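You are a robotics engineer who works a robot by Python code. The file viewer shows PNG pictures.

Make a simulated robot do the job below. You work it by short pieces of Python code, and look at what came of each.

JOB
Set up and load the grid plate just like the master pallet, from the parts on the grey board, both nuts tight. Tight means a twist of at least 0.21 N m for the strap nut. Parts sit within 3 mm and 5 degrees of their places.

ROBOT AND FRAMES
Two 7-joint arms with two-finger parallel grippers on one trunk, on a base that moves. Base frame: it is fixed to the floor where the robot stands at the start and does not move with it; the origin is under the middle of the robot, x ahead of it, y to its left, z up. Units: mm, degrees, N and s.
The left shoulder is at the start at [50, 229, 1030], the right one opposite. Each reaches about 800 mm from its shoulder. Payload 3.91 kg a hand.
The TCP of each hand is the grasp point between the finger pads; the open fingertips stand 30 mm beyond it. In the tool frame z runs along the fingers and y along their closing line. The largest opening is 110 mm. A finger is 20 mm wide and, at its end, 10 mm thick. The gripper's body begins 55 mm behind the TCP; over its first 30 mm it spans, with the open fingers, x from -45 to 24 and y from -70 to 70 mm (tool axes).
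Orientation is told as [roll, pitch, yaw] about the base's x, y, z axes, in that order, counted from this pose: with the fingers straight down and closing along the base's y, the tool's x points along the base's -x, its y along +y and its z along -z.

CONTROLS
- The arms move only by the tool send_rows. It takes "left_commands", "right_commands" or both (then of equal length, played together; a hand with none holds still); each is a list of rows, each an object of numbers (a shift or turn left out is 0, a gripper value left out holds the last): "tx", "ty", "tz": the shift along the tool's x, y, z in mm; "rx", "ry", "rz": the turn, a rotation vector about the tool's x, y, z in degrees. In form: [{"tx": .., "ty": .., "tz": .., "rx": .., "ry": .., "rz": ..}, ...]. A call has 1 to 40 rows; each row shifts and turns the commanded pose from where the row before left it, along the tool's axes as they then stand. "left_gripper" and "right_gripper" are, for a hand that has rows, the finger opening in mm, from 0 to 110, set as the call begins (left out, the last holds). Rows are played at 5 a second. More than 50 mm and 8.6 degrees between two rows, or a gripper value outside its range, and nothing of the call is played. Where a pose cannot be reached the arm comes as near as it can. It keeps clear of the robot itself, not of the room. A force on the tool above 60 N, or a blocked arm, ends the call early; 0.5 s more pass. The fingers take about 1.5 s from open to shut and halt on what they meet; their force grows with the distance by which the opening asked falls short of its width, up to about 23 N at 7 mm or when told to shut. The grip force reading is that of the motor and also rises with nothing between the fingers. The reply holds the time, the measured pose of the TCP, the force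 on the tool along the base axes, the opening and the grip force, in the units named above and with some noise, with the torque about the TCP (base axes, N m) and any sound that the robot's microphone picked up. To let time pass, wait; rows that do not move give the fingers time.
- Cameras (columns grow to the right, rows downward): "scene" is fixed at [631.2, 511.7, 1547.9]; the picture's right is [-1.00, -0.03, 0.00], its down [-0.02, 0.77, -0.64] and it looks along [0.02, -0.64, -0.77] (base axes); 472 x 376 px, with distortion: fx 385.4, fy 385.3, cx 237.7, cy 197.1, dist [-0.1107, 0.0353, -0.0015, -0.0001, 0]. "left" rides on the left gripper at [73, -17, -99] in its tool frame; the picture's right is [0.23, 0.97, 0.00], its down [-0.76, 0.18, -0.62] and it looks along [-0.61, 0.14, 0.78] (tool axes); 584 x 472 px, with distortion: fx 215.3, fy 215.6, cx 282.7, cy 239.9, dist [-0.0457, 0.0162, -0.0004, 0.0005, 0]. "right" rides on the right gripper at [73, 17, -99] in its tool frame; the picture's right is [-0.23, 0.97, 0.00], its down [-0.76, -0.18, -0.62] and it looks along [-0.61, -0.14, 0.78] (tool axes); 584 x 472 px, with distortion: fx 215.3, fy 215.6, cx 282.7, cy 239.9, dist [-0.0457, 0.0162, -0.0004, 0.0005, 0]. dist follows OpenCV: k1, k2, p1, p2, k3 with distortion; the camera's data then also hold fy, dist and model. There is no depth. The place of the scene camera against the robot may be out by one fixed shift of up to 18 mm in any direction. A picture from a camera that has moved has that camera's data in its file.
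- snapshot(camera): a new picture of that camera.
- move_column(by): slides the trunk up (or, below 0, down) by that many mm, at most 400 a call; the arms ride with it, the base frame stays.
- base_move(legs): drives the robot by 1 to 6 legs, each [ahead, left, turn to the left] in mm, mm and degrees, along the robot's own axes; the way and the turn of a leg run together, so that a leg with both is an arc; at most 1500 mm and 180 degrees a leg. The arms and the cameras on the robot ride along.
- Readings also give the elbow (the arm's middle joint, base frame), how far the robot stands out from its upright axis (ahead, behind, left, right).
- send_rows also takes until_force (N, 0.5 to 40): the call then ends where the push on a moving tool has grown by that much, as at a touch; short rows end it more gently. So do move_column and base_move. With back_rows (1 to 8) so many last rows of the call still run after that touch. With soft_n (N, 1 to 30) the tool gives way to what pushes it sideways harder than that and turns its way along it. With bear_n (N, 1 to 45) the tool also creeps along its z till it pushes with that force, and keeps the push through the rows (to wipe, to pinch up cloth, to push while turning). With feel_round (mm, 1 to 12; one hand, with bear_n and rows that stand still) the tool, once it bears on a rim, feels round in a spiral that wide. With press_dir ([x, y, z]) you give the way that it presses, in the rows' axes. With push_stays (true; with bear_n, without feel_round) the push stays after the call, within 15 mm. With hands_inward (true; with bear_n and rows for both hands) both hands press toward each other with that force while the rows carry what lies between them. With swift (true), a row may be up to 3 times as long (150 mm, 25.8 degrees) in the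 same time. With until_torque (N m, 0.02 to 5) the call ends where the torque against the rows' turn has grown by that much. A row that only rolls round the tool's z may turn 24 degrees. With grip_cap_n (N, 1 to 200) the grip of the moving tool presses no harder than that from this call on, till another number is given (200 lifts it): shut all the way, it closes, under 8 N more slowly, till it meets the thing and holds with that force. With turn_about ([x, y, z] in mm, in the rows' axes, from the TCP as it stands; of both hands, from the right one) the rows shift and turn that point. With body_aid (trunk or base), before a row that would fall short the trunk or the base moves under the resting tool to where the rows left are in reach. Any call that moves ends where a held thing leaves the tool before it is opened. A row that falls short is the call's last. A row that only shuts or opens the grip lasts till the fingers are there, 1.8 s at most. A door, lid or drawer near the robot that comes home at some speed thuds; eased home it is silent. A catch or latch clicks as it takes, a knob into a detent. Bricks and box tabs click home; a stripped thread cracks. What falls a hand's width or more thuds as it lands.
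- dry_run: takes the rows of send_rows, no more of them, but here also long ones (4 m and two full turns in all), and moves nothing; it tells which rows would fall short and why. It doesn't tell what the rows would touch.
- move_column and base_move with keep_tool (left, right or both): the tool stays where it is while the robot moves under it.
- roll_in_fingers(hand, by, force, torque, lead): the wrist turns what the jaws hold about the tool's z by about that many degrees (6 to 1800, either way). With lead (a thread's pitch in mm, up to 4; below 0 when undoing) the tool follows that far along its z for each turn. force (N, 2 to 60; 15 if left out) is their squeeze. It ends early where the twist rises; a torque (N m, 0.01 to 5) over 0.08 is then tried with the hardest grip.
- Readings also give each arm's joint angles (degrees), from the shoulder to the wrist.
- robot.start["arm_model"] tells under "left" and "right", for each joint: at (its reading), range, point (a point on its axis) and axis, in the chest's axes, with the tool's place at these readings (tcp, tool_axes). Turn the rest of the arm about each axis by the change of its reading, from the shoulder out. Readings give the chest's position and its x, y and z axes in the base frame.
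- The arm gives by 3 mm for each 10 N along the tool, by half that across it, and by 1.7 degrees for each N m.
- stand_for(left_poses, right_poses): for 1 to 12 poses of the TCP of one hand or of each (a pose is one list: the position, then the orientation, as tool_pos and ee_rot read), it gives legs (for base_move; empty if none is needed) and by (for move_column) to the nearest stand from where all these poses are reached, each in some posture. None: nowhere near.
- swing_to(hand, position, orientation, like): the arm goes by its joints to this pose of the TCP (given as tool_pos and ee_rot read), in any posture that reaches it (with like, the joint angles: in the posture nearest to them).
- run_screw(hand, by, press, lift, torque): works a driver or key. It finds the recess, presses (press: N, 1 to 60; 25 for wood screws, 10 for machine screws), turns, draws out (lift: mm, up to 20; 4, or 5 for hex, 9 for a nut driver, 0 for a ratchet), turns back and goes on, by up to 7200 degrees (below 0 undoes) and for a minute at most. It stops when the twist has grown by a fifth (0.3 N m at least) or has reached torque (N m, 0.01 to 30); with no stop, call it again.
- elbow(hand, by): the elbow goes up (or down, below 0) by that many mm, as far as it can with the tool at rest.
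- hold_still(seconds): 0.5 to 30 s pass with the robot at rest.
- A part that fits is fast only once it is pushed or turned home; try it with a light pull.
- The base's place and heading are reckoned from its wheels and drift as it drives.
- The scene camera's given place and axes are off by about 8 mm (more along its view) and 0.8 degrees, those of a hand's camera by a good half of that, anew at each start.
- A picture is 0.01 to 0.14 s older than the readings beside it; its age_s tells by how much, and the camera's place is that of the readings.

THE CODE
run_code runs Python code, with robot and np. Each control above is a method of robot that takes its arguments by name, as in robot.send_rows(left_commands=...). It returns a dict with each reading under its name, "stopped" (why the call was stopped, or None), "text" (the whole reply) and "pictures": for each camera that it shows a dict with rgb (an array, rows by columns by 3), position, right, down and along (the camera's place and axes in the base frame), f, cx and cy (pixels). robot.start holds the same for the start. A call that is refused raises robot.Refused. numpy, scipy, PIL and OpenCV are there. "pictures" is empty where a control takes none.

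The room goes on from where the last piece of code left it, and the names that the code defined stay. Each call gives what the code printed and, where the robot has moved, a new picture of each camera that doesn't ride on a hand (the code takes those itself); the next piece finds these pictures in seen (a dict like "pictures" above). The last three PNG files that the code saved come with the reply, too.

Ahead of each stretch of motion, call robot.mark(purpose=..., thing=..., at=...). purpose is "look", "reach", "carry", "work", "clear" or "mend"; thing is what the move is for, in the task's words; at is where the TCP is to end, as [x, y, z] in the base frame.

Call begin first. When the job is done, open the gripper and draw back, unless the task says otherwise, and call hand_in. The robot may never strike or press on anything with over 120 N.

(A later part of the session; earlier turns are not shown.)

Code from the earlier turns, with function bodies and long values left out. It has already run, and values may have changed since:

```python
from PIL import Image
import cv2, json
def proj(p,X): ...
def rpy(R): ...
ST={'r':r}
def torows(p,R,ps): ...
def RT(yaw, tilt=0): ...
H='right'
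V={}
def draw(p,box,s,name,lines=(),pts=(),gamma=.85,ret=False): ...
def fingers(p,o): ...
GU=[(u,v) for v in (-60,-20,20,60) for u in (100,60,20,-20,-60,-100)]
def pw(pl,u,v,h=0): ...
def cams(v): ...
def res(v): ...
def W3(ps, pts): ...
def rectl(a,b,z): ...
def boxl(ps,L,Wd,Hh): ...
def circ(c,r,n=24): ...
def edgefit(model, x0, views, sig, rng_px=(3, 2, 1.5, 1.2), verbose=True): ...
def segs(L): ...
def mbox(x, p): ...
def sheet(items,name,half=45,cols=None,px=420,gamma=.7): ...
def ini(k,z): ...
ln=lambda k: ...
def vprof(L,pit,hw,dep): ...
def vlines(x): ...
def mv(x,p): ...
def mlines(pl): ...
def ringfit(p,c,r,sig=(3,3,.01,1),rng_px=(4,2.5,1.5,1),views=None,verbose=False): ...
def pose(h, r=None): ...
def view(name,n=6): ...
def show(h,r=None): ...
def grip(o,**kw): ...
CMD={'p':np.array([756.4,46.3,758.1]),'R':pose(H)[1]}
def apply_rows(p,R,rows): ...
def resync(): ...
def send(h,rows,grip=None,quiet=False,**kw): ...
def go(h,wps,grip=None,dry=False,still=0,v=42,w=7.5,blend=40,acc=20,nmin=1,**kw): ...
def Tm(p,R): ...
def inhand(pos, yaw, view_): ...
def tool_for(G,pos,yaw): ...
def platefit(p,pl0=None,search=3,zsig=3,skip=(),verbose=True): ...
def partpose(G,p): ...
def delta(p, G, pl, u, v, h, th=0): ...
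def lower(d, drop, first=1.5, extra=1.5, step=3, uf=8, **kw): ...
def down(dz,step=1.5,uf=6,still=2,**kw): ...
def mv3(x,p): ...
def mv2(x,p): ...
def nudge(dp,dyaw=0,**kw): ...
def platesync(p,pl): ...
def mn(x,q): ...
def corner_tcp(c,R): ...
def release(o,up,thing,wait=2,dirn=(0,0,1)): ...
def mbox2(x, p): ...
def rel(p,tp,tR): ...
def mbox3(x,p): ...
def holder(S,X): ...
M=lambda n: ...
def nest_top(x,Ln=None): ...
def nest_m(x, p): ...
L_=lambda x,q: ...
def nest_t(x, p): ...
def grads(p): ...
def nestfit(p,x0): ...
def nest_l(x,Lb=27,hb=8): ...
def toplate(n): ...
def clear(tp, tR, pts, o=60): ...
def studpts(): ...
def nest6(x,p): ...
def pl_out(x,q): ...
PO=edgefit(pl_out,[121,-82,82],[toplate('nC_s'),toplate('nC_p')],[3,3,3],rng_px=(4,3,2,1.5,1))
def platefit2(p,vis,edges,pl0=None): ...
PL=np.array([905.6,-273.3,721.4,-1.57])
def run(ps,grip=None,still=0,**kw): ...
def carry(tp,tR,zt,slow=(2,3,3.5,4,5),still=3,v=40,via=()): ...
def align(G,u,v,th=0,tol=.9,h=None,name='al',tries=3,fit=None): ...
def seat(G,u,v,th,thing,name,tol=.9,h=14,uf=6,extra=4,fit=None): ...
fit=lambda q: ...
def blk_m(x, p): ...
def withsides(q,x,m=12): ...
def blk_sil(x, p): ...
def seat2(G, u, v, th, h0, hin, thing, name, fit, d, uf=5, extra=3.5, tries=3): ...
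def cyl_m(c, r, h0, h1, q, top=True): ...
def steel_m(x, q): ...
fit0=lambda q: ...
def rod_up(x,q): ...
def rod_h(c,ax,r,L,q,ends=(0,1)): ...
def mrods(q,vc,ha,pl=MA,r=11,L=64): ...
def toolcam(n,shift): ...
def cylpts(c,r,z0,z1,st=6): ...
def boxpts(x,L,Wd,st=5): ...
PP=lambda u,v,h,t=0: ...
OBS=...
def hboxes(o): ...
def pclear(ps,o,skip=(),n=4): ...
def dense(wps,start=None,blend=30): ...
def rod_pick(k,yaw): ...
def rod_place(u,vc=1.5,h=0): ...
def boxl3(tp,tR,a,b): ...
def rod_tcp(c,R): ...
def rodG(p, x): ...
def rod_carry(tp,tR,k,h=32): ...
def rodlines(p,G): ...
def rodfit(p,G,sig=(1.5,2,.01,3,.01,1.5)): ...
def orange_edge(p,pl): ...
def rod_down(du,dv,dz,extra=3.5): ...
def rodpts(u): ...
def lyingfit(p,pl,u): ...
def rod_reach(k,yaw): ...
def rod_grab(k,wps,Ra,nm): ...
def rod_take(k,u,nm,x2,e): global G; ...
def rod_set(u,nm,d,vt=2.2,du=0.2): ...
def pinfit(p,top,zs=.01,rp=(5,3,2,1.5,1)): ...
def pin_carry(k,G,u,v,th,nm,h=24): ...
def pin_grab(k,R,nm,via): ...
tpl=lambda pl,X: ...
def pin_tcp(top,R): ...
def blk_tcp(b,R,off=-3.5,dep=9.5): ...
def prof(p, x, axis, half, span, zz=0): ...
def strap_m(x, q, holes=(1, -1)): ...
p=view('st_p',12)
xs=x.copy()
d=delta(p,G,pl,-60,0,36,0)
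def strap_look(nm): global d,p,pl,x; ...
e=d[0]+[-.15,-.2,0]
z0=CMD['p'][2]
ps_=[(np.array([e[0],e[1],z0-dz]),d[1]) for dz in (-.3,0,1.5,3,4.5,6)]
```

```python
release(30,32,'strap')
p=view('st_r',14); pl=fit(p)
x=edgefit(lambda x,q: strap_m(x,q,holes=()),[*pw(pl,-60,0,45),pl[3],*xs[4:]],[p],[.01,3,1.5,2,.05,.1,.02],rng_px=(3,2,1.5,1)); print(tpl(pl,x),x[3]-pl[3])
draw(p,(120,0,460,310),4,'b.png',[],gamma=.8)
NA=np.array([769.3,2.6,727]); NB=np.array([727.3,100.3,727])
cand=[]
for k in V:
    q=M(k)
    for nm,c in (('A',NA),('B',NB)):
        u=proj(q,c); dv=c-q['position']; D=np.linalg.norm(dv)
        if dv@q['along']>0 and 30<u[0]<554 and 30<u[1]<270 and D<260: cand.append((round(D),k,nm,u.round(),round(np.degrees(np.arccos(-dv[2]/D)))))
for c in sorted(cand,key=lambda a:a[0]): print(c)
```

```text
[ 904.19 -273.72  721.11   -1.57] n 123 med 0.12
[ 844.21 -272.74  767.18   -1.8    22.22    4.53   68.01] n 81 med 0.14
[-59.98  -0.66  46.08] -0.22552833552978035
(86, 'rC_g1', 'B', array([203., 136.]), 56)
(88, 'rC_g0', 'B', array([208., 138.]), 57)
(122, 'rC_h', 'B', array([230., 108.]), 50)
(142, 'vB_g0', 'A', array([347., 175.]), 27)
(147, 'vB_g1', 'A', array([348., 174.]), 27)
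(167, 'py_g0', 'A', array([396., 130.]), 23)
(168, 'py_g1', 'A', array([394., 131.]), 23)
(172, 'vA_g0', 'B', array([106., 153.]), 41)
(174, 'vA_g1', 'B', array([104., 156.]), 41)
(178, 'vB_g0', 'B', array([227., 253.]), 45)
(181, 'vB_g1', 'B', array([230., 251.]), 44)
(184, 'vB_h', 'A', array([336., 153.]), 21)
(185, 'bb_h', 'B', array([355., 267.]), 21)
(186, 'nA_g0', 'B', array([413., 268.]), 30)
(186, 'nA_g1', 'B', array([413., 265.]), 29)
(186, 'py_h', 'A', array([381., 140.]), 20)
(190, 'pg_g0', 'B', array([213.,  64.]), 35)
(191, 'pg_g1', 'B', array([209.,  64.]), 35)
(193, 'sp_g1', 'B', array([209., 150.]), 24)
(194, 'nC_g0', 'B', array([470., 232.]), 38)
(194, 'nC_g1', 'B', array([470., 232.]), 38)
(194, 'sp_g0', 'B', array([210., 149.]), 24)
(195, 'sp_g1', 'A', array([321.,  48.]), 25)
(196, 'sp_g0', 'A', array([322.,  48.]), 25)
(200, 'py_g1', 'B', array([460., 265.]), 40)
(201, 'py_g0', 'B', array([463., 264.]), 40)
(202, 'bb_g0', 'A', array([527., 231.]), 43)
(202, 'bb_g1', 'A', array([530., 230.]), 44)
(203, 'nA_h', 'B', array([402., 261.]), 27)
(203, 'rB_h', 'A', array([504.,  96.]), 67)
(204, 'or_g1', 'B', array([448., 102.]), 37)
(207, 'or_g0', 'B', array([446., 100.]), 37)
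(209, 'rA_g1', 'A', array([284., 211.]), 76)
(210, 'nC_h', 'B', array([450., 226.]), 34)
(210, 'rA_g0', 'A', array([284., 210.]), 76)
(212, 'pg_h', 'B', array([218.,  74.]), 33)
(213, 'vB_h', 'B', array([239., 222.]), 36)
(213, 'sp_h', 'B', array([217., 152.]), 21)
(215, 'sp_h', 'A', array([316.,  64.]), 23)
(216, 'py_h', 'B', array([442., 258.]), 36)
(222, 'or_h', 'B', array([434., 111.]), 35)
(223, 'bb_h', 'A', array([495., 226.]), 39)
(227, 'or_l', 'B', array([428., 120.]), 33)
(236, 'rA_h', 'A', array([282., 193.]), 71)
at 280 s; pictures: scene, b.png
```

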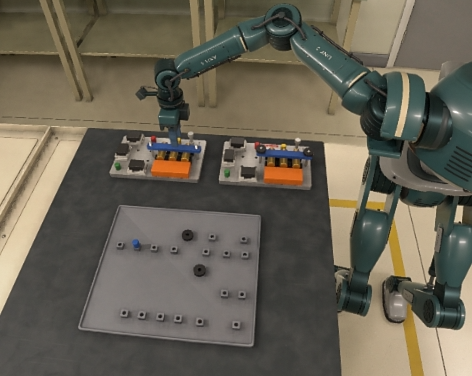

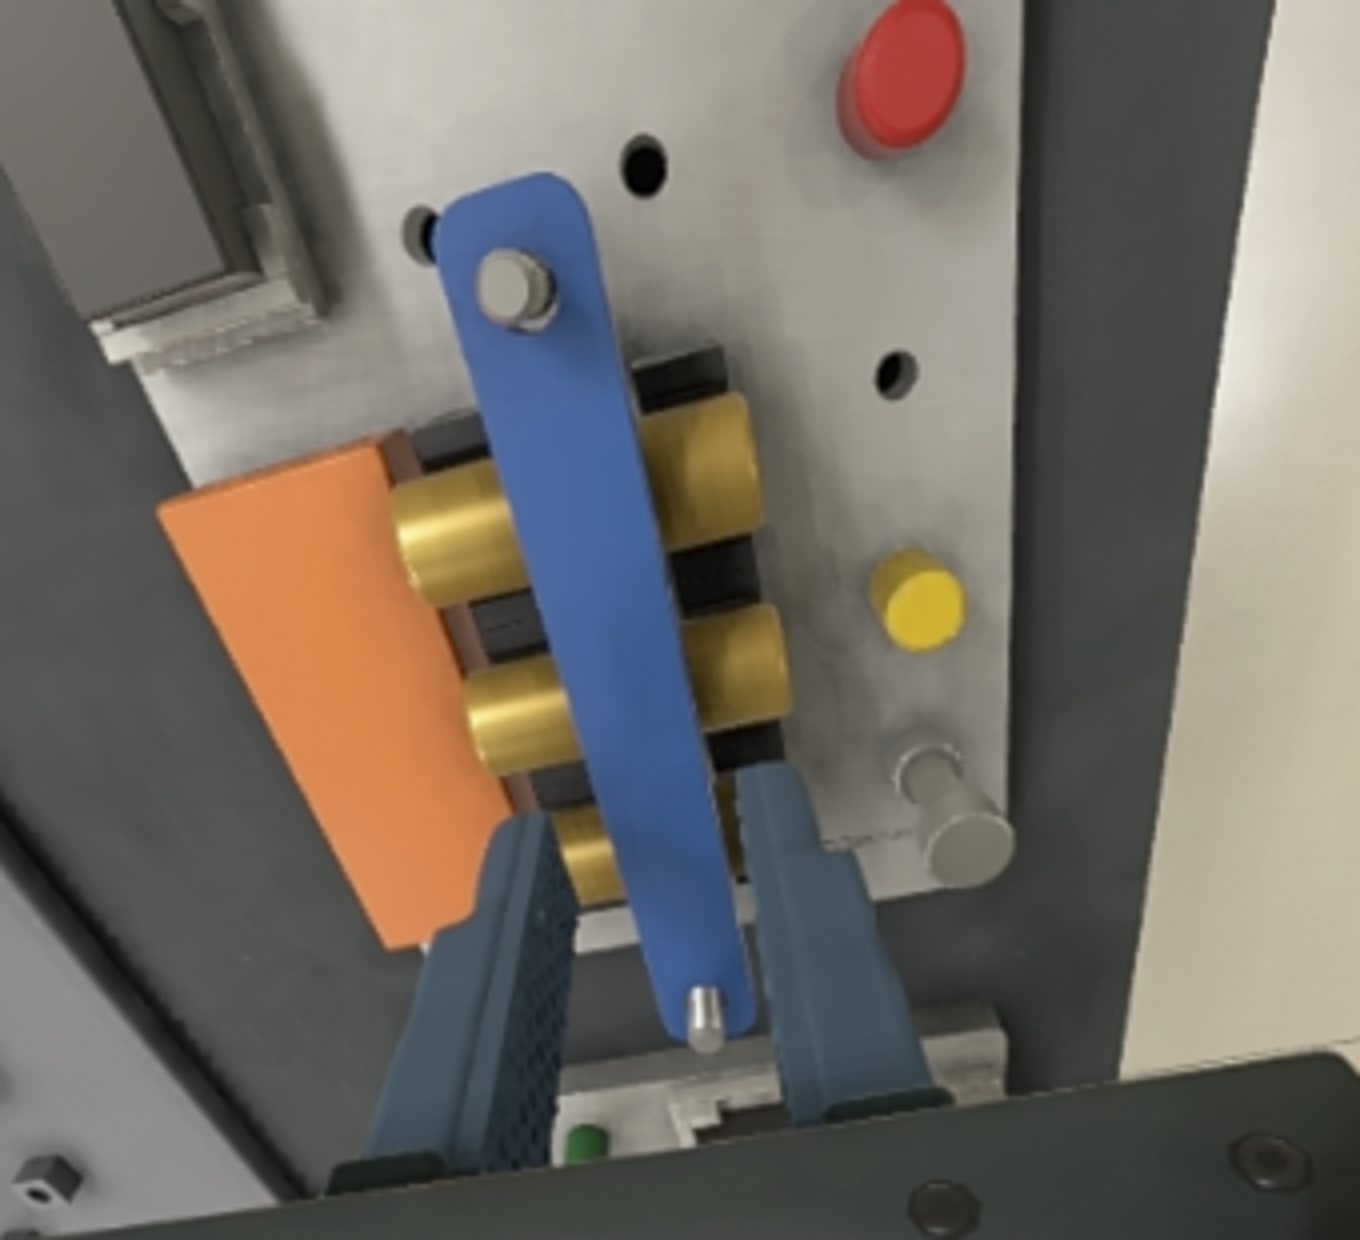

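```python
def crop(q,c,rmm,size=400,lines=(),gamma=.6):
    u=proj(q,np.array(c,float)); D=(np.array(c)-q['position'])@q['along']; r=int(np.ceil(rmm*q.get('f',215)/D))
    box=(int(u[0])-r,int(u[1])-r,int(u[0])+r,int(u[1])+r); s=max(1,int(np.ceil(size/(2*r))))
    return cv2.resize(draw(q,box,s,'',lines,gamma=gamma,ret=True),(size,size),interpolation=cv2.INTER_AREA)
ims=[crop(M(k),c-[0,0,5],26) for k,c in (('rC_g1',NB),('rC_h',NB),('vA_g0',NB),('vB_g0',NA),('py_g0',NA),('rA_g1',NA))]
Image.fromarray(np.vstack([np.hstack(ims[:3]),np.hstack(ims[3:])])).save('a.png')
cand=[]
for k in V:
    q=M(k)
    for nm,c in (('1',pw(PL,8,0,50)),('2',pw(PL,-128,0,50))):
        u=proj(q,c); dv=c-q['position']; D=np.linalg.norm(dv); an=np.degrees(np.arccos(-dv[2]/D))
        if dv@q['along']>0 and 30<u[0]<554 and 20<u[1]<270 and D<200 and an>30: cand.append((round(np.sin(np.radians(an))*215/(dv@q['along']),2),k,nm,u.round(),round(an)))
for c in sorted(cand,key=lambda a:-a[0])[:12]: print(c)
```

```text
(np.float64(1.28), 'rB_s', '2', array([478., 170.]), 39)
(np.float64(1.19), 'or_p3', '1', array([363.,  64.]), 36)
(np.float64(1.15), 'rA_s', '1', array([123., 240.]), 47)
(np.float64(1.07), 'sp_s', '1', array([113., 254.]), 48)
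(np.float64(1.05), 'rB_p2', '2', array([462., 183.]), 35)
(np.float64(1.04), 'rC_s', '1', array([169., 234.]), 38)
(np.float64(1.03), 'rA_p2', '1', array([134., 243.]), 45)
(np.float64(1.0), 'pr_a', '1', array([187., 268.]), 36)
(np.float64(0.94), 'al1', '1', array([357.,  86.]), 31)
(np.float64(0.93), 'rA_p', '1', array([147., 244.]), 42)
(np.float64(0.91), 'rC_p2', '1', array([179., 239.]), 35)
(np.float64(0.89), 'al0', '1', array([360.,  87.]), 31)
at 280 s; pictures: a.png
```

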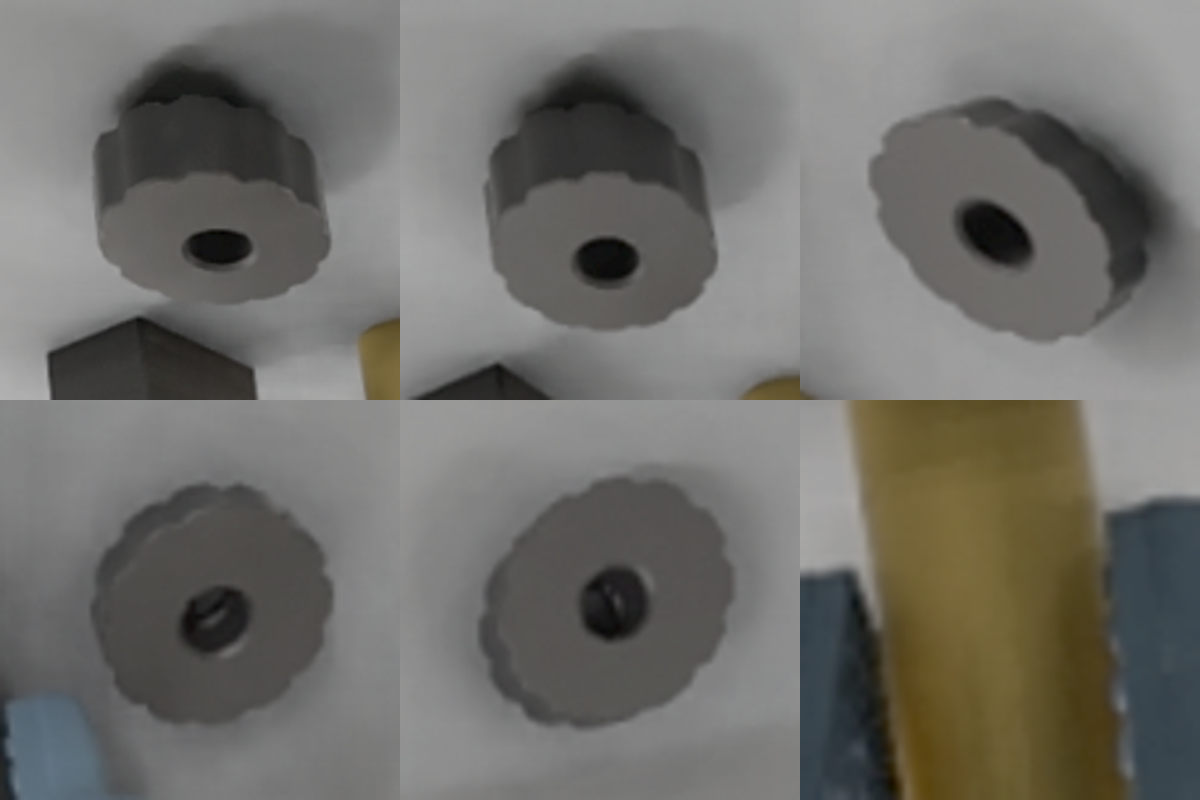

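```python
def nut_m(x,q): return segs(circ(x[:3],x[3],14))
vsB=[M(k) for k in('rC_g1','rC_h','vA_g0','sp_g1','sp_g0','pg_g0','sp_h')]
xb=edgefit(nut_m,[*NB,4.2],vsB,[4,4,4,.5],rng_px=(5,3,2,1.5))
vsA=[M(k) for k in('vB_g0','py_g0','vB_h','py_h','sp_g1','bb_g0','bb_h')]
xa=edgefit(nut_m,[*NA,4.2],vsA,[4,4,4,.5],rng_px=(5,3,2,1.5))
ims=[]
for k in ('rC_g1','rC_h','vA_g0'):
    q=M(k); c=ringfit(q,xb[:3],4.2,[3,3,.01,.4])
    ims.append(crop(q,c[:3]-[0,0,5],26,460,[circ(c[:3],14.5),(circ(c[:3]-[0,0,10],14.5),(255,0,255)),(circ([c[0],c[1],713.3],8),(255,255,0))]))
Image.fromarray(np.hstack(ims)).save('a.png')
ims=[crop(M(k),pw(PL,u,0,42),26,340,gamma=.9) for k,u in (('rB_s',-128),('or_p3',8),('rA_s',8),('sp_s',8))]
Image.fromarray(np.hstack(ims)).save('b.png')
```

```text
[726.79  99.14 729.27   4.81] n 75 med 0.32
[769.9    2.78 727.76   4.47] n 78 med 0.37
at 280 s; pictures: a.png, b.png
```

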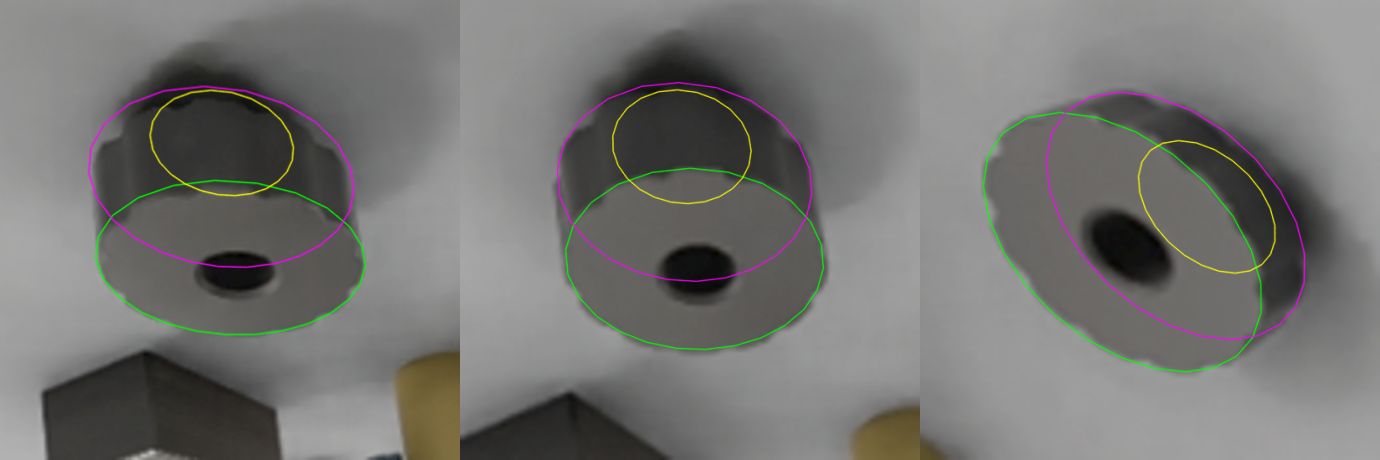

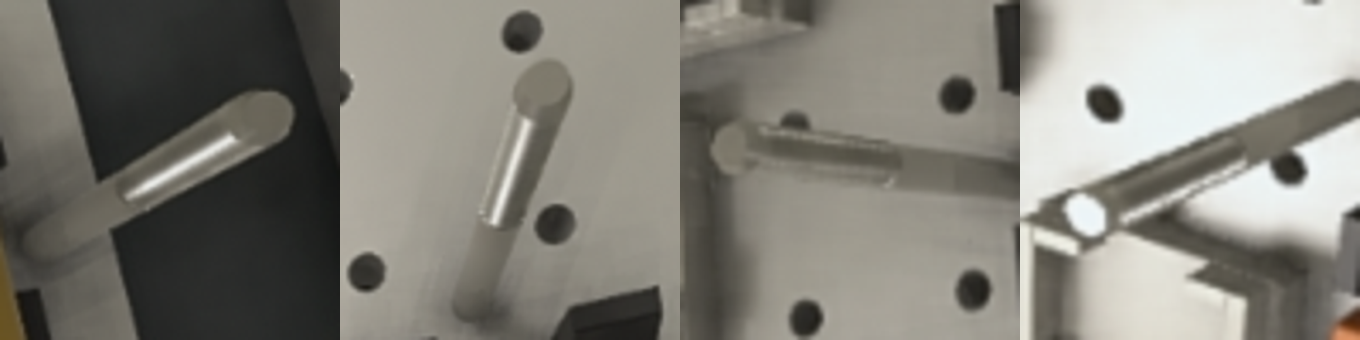

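```python
OBS['strap']=boxpts([*pw(PL,-60,0,46),PL[3]],160,22)
R=RT(180,0); NA=np.array([769.8,2.7,728.3]); tp=NA+[0,0,30-8.5]
wps=[(np.array([*CMD['p'][:2],835]),CMD['R']),(tp+[0,0,62],R),(tp+[0,0,22],R)]
for u in (8,-128):
    t2=pw(PL,u,0,60+15+21.5); go(H,wps+[(tp,R),(tp+[0,0,90],R),(t2+[0,0,15],R),(t2+[3,0,-16],R)],dry=True,blend=25)
print(pclear(dense(wps,blend=25),42))
robot.mark(purpose='reach',thing='first nut',at=tp)
go(H,wps,grip=42,still=2,blend=25)
p=view('nA_h2',12)
def nutfit(p,c,zs=.01):
    return edgefit(lambda x,q: segs(circ(x[:3],x[3],14)),[*c[:3],4.4],[p],[4,4,zs,.4],rng_px=(5,3,2,1.5,1))
x=nutfit(p,NA)
draw(p,(190,110,400,300),6,'a.png',[circ(x[:3],x[3]),circ(x[:3],14.5),(circ(x[:3]-[0,0,9],14.5),(255,0,255))]+fingers(p,42),gamma=.7)
```

```text
21 every row is in reach
20 every row is in reach
[('table', (27.8, 5)), ('strap', (32.2, 5)), ('stud2', (40.1, 4)), ('steel', (40.7, 4))]
t 283.1 pos [768.16   1.76 775.11] read [769.0, 1.9, 775.5] rot [ -0.1    0.41 179.85] F [0.5, 0.2, 0.6] T [-0.01, -0.01, 0.01] open 42.2 grip 0.3 
  q [45.3, 110.9, -75.0, 92.4, -75.2, 62.2, 62.2] elb [624.4, -225.0, 1099.3] chz 1028.8 stop None
  err [-1.64 -0.94  3.3 ] [ 0.1  -0.41 -0.15] 
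[768.74   2.6  728.3    4.55] n 14 med 0.13
at 283 s; pictures: scene, a.png
```

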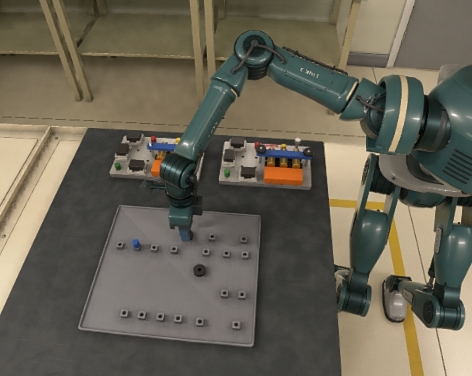

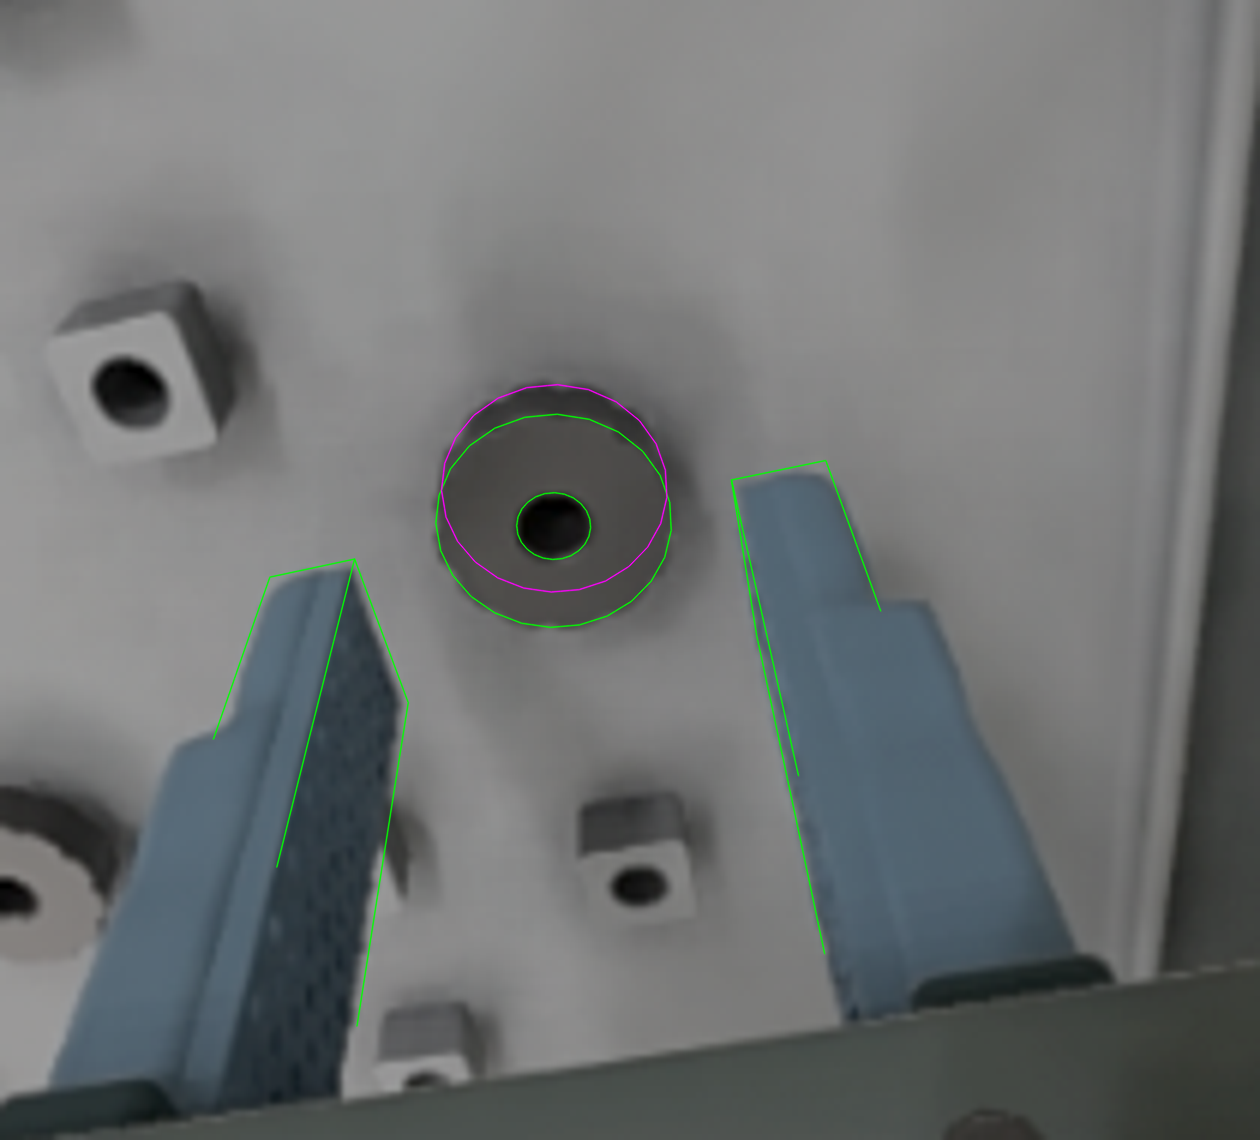

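```python
NA=np.array([x[0],x[1],728.4])
go(H,[rel(p,NA+[0,.3,30-8.5],R)],grip=37,still=3,quiet=True)
p=view('nA_g2',12); x=nutfit(p,NA)
o=edgefit(lambda x,q: segs(circ(x[:3],x[3],28)),[*x[:3],14.4],[p],[2,2,.01,.5],rng_px=(2,1.5,1))
print('nut top in tool',p['R'].T@(x[:3]-p['tcp']),p['R'].T@(o[:3]-p['tcp']),rpy(p['R']))
draw(p,(230,150,350,270),8,'a.png',[circ(x[:3],x[3]),circ(o[:3],o[3]),(circ(x[:3]-[0,0,9],14.5),(255,0,255))],gamma=.7)
```

```text
shift [  0.58   1.14 -25.21] turn [-0.1   0.41  0.15]
[768.27   3.11 728.4    4.57] n 14 med 0.12
[768.2    2.76 728.4   14.88] n 48 med 0.24
nut top in tool [-1.21  0.12 21.69] [-1.28  0.47 21.69] [  -0.18   -0.33 -179.58]
at 284 s; pictures: scene, a.png
```

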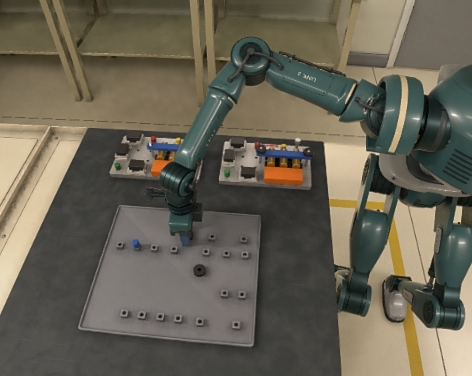

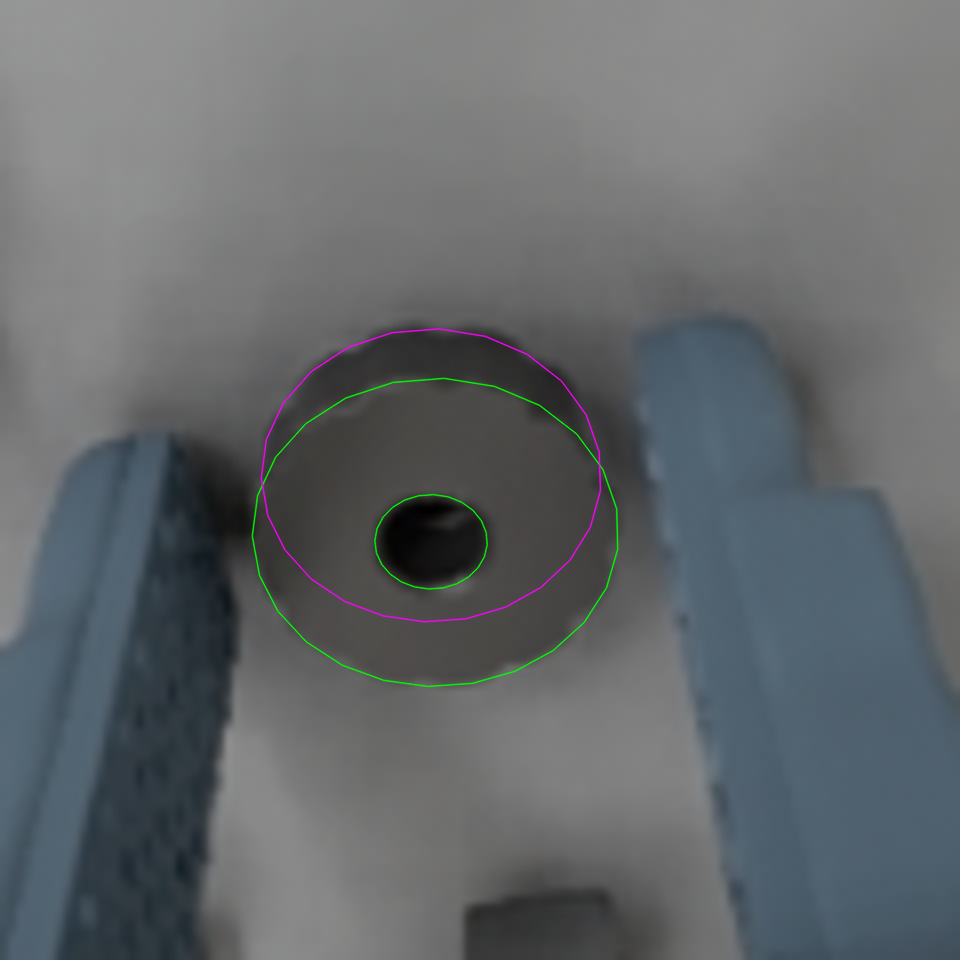

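```python
send(H,[{'tx':-1.2,'ty':.3},{},{}],grip=33,quiet=True); grip(0); p=view('nA_g3',14); resync()
x=nutfit(p,x)
def arcs(x,q):
    out=[]
    for a0 in (0,180):
        an=np.radians(rpy(q['R'])[2]+a0+np.linspace(-62,62,13)); out+=segs(np.c_[x[0]+x[3]*np.cos(an),x[1]+x[3]*np.sin(an),x[2]+0*an])
    return out
o=edgefit(arcs,[*x[:3],14.8],[p],[2,2,.01,.5],rng_px=(2,1.5,1))
print('nut top in tool',p['R'].T@(x[:3]-p['tcp']),p['R'].T@(o[:3]-p['tcp']),rpy(p['R']))
draw(p,(230,150,350,270),8,'a.png',[circ(x[:3],x[3])]+[np.array(s) for s in arcs(o,p)],gamma=.7)
```

```text
t 285.5 pos [769.34   2.79 749.13] read [769.7, 3.3, 749.5] rot [  -0.09   -0.16 -179.71] F [-0.7, 0.7, -0.9] T [-0.02, 0.01, 0.0] open 29.2 grip 22.8 
  q [48.2, 107.8, -80.2, 90.2, -76.3, 60.1, 61.5] elb [628.6, -219.0, 1087.4] chz 1032.8 stop None
  err [ 0.16 -0.75  2.52] [ 0.19 -0.26  0.14] 
[769.78   2.96 728.4    4.52] n 14 med 0.17
[769.75   3.23 728.4   14.74] n 31 med 0.23
nut top in tool [ 0.5  -0.14 20.73] [ 0.46 -0.41 20.73] [  -0.09   -0.16 -179.71]
at 286 s; pictures: scene, a.png
```

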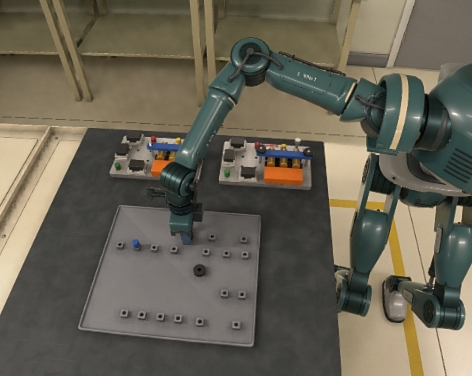

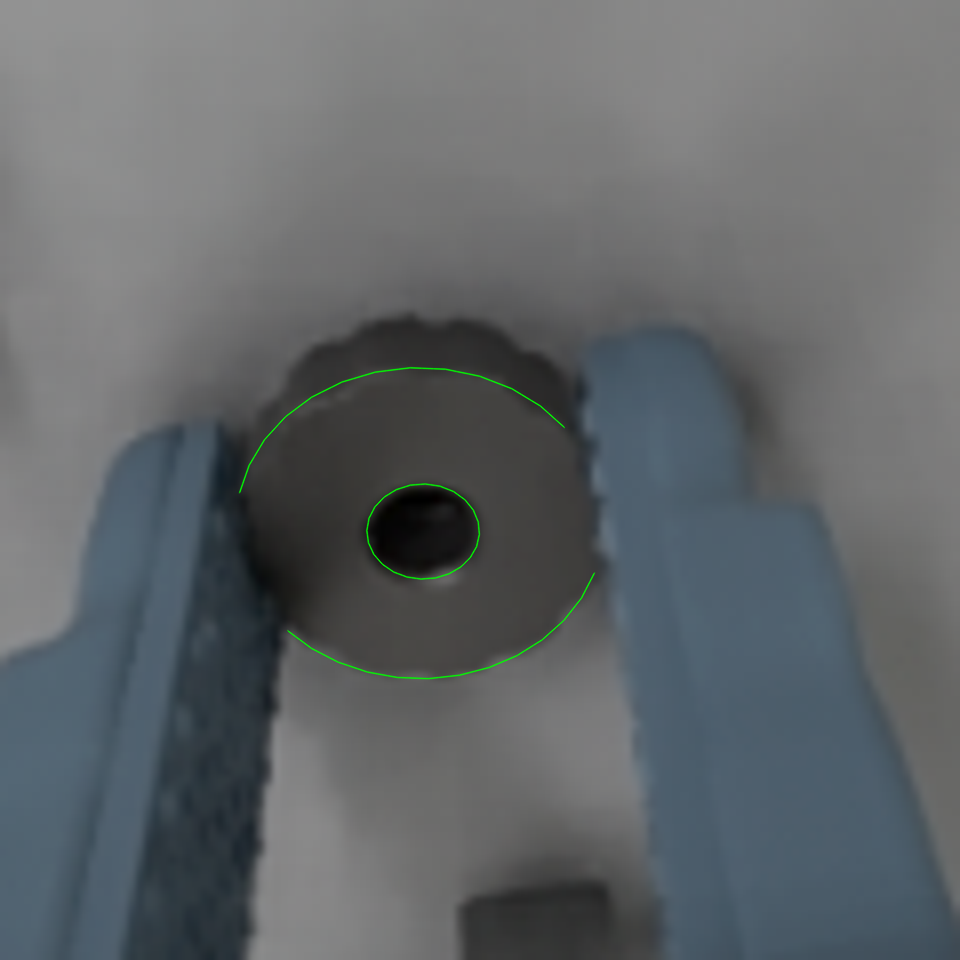

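```python
G=np.eye(4); G[:3,:3]=RT(180,0).T; G[:3,3]=[.2,-.3,36.3]
tp,tR=tool_for(G,pw(PL,8,0,60),0); print(tp,rpy(tR))
robot.mark(purpose='carry',thing='first nut',at=tp-[0,0,4])
carry(tp+[0,0,10],tR,846,slow=(2,4))
p=view('n1_p',12); b,yw=partpose(G,p); x=nutfit(p,b+[0,0,15.1]); print(b,p['R'].T@(x[:3]-p['tcp']))
draw(p,(120,0,460,310),4,'a.png',[circ(x[:3],x[3])]+[(circ(pw(PL,a,b_),4),(255,0,255)) for a,b_ in GU]+[(circ(pw(PL,8,0,h),4),(255,255,0)) for h in (46,60)],gamma=.8)
```

```text
[ 913.4  -273.82  817.7 ] [  0.   0. 180.]
t 289.4 pos [ 913.2  -274.13  828.41] read [912.5, -272.6, 827.2] rot [  0.02   0.15 179.83] F [0.7, -0.6, 0.1] T [0.01, -0.03, 0.03] open 29.2 grip 23.1 
  q [67.9, 112.7, -102.1, 35.5, -58.1, 78.8, 0.9] elb [615.7, -259.4, 1062.6] chz 1030.4 stop None
  err [-0.19 -0.3   0.71] [-0.02 -0.15 -0.17] 
[ 913.27 -273.65  807.21    4.22] n 13 med 0.14
[ 913.5  -273.84  792.11] [ 0.01 -0.49 21.2 ]
at 289 s; pictures: scene, a.png
```

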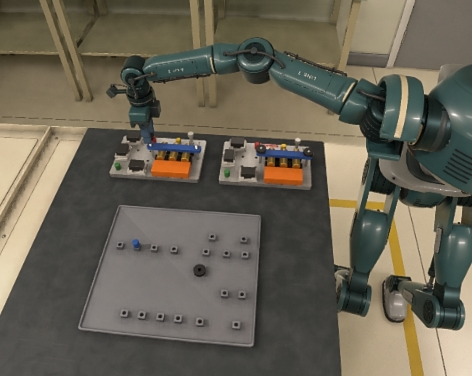

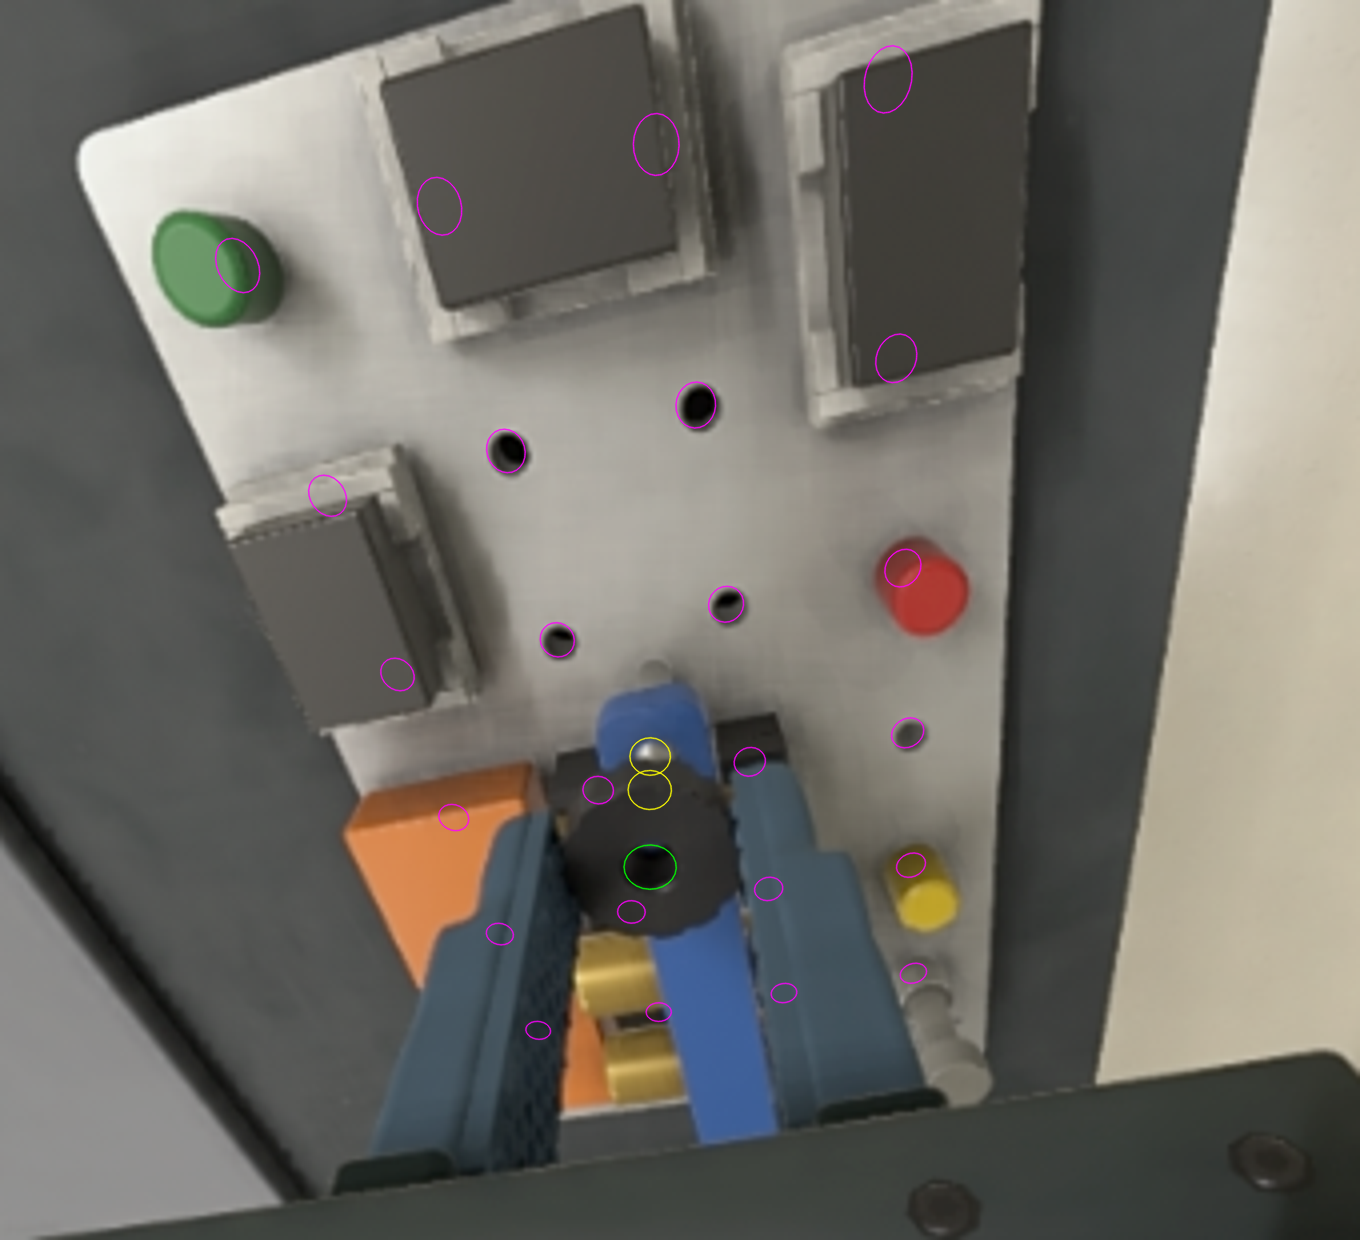

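```python
VIS=[(60,20),(60,-20),(20,20),(20,-20),(-20,-60)]
EDG=[((a,PO[1]),(a+20,PO[1])) for a in range(-80,40,20)]+[((72,PO[2]),(92,PO[2])),((92,PO[2]),(112,PO[2]))]
VIS1,EDG1=list(VIS),list(EDG)
pl=fit(p); G[:3,3]=[.1,-.35,36.3]
def nut_d(p,pl,u,h):
    # keep the tool's yaw, stand it upright, nut's bottom centre over the stud
    R=RT(rpy(p['R'])[2],0); return rel(p,pw(pl,u,-.1,h)-R@G[:3,3],R)
d=nut_d(p,pl,8,60)
robot.mark(purpose='work',thing='first nut',at=d[0]-[0,0,4])
r=lower(d,0,first=1.5,extra=8,uf=4,step=2)
p=view('n1_s',12); pl=fit(p); b,yw=partpose(G,p); x=nutfit(p,b+[0,0,15.1]); print('nut bottom',tpl(pl,b),'in tool',p['R'].T@(x[:3]-p['tcp']))
draw(p,(220,140,360,280),7,'a.png',[circ(x[:3],x[3])]+[(circ(pw(pl,8,0,h),4),(255,255,0)) for h in (46,)],gamma=.7)
```

```text
[ 904.99 -273.97  722.77   -1.7 ] n 122 med 0.13
  shift [-0.32 -0.53 -9.34] turn [0.02 0.15 0.  ]
t 291.8 pos [ 912.2  -273.51  808.91] read [912.6, -272.9, 809.1] rot [ -0.02  -0.31 179.88] F [0.6, 0.1, 0.0] T [0.0, -0.03, 0.0] open 29.2 grip 23.1 
  q [71.3, 111.4, -107.3, 34.3, -56.8, 77.4, 0.2] elb [622.9, -256.4, 1055.0] chz 1030.4 stop None
  err [-0.88  0.85 -1.45] [ 0.    0.16 -0.12] 
[ 904.05 -272.77  721.44   -1.58] n 129 med 0.12
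[ 912.54 -272.47  787.71    4.51] n 12 med 0.06
nut bottom [ 8.06 -0.15 51.17] in tool [ 0.46 -1.03 21.2 ]
at 292 s; pictures: scene, a.png
```

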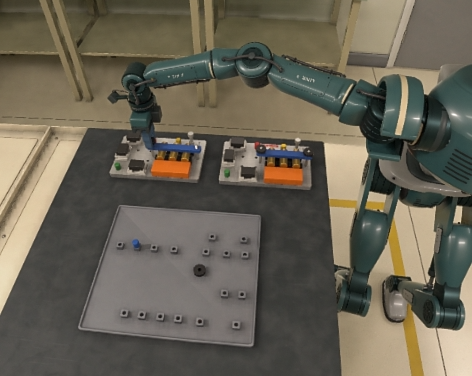

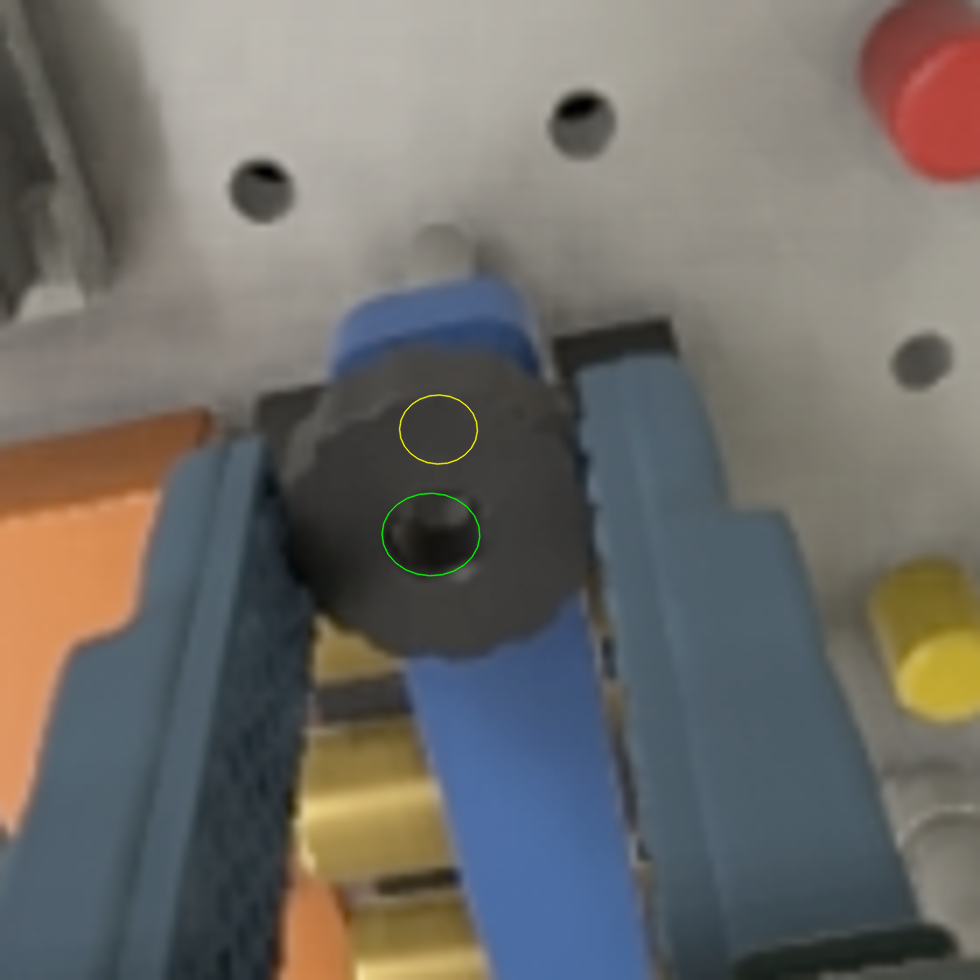

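```python
r=down(7.5,step=1.25,uf=3.5)
p=view('n1_s2',12); pl=fit(p); b,yw=partpose(G,p); x=nutfit(p,b+[0,0,15.1]); print('nut bottom',tpl(pl,b),'in tool',p['R'].T@(x[:3]-p['tcp']))
draw(p,(220,140,360,280),7,'a.png',[circ(x[:3],x[3])]+[(W3([*pw(pl,-60,0,46),pl[3]],rectl(80,11,0)),(255,255,0))],gamma=.7)
```

```text
t 292.8 pos [ 913.11 -273.54  807.53] read [914.2, -273.6, 807.7] rot [  0.08  -0.2  179.84] F [-0.4, 0.4, 0.3] T [-0.02, -0.07, -0.02] open 29.2 grip 23.3 
  q [71.6, 111.3, -107.7, 34.1, -56.8, 77.2, 0.1] elb [620.7, -257.7, 1056.7] chz 1030.4 stop stopped in row 3 (right hand): the force on the tool changed by as much as was asked; the commanded pose now lies on the row's line, as far along as the tool got
  NOTE ["stopped in row 3 (right hand): the force on the tool changed by as much as was asked; the commanded pose now lies on the row's line, as far along as the tool got"]
  err [0. 0. 0.] [0. 0. 0.] resynced
[ 904.78 -272.81  721.35   -1.68] n 129 med 0.12
[ 915.47 -273.79  786.33    2.88] n 14 med 0.14
nut bottom [ 8.31 -0.19 49.88] in tool [ 2.44  0.22 21.19]
at 293 s; pictures: scene, a.png
```

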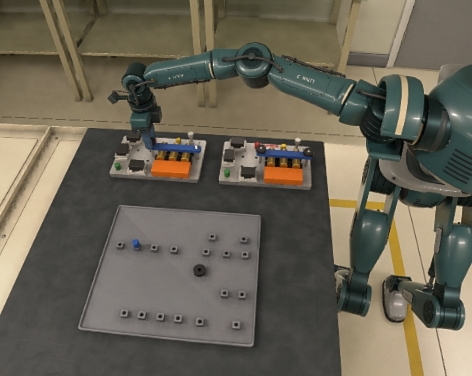

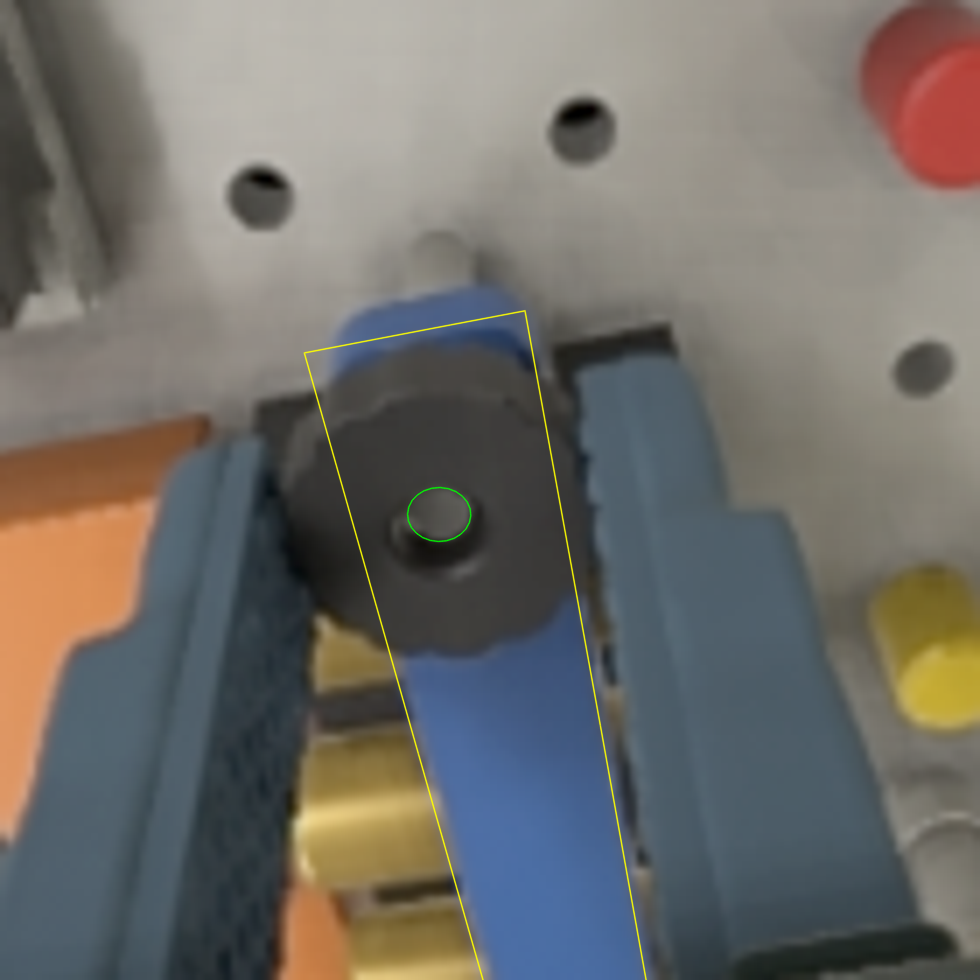

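```python
p0=p; pl0=pl
robot.mark(purpose='work',thing='first nut',at=CMD['p']-[0,0,2.5])
r=robot.roll_in_fingers(hand=H,by=720,force=15,torque=.25,lead=1.25); ST['r']=r
print(r['text']); resync()
p=view('n1_t1',12); print(p['tcp'],rpy(p['R']))
draw(p,(120,0,460,310),4,'a.png',[],gamma=.8)
```

```text
clock: 339.5
left_tool_pos: [-32.6, 330.1, 1019.0]
left_ee_rot: [0.0, 0.4, 97.2]
left_force: [-0.2, 0.6, 0.1]
left_mean force: [0.11, -0.18, 0.13]
left_wrist_torque: [0.03, 0.01, 0.0]
left_opening: 110.3
left_finger_force: 0.2
left_joint angles: [114.7, 43.1, -91.0, 95.5, 110.2, -104.0, 69.8]
left_elbow: [-279.0, 180.9, 1130.5]
right_tool_pos: [914.2, -272.7, 804.6]
right_ee_rot: [0.2, -0.4, 179.4]
right_force: [-0.5, -0.5, -0.7]
right_mean force: [-0.04, -0.18, -0.05]
right_wrist_torque: [0.01, -0.01, -0.03]
right_opening: 45.1
right_finger_force: 0.1
right_joint angles: [48.7, 107.3, -115.1, 32.9, -26.1, 71.7, -6.5]
right_elbow: [626.4, -229.0, 1073.4]
trunk travel left (down, up): [-250.0, 253.0]
robot x, y, heading: [104.9, -144.0, 82.1]
stands out: [499.0, 295.0, 489.0, 922.0]
chest position: [105.3, -142.7, 1030.4]
chest axes: [[0.1376, 0.9905, 0.0], [-0.9905, 0.1376, 0.0], [0.0, 0.0, 1.0]]
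stops so far: 1
fingers rolled: 720.0
strokes: 6
[ 915.13 -273.77  805.28] [  0.24  -0.2  179.42]
at 340 s; pictures: scene, a.png
```

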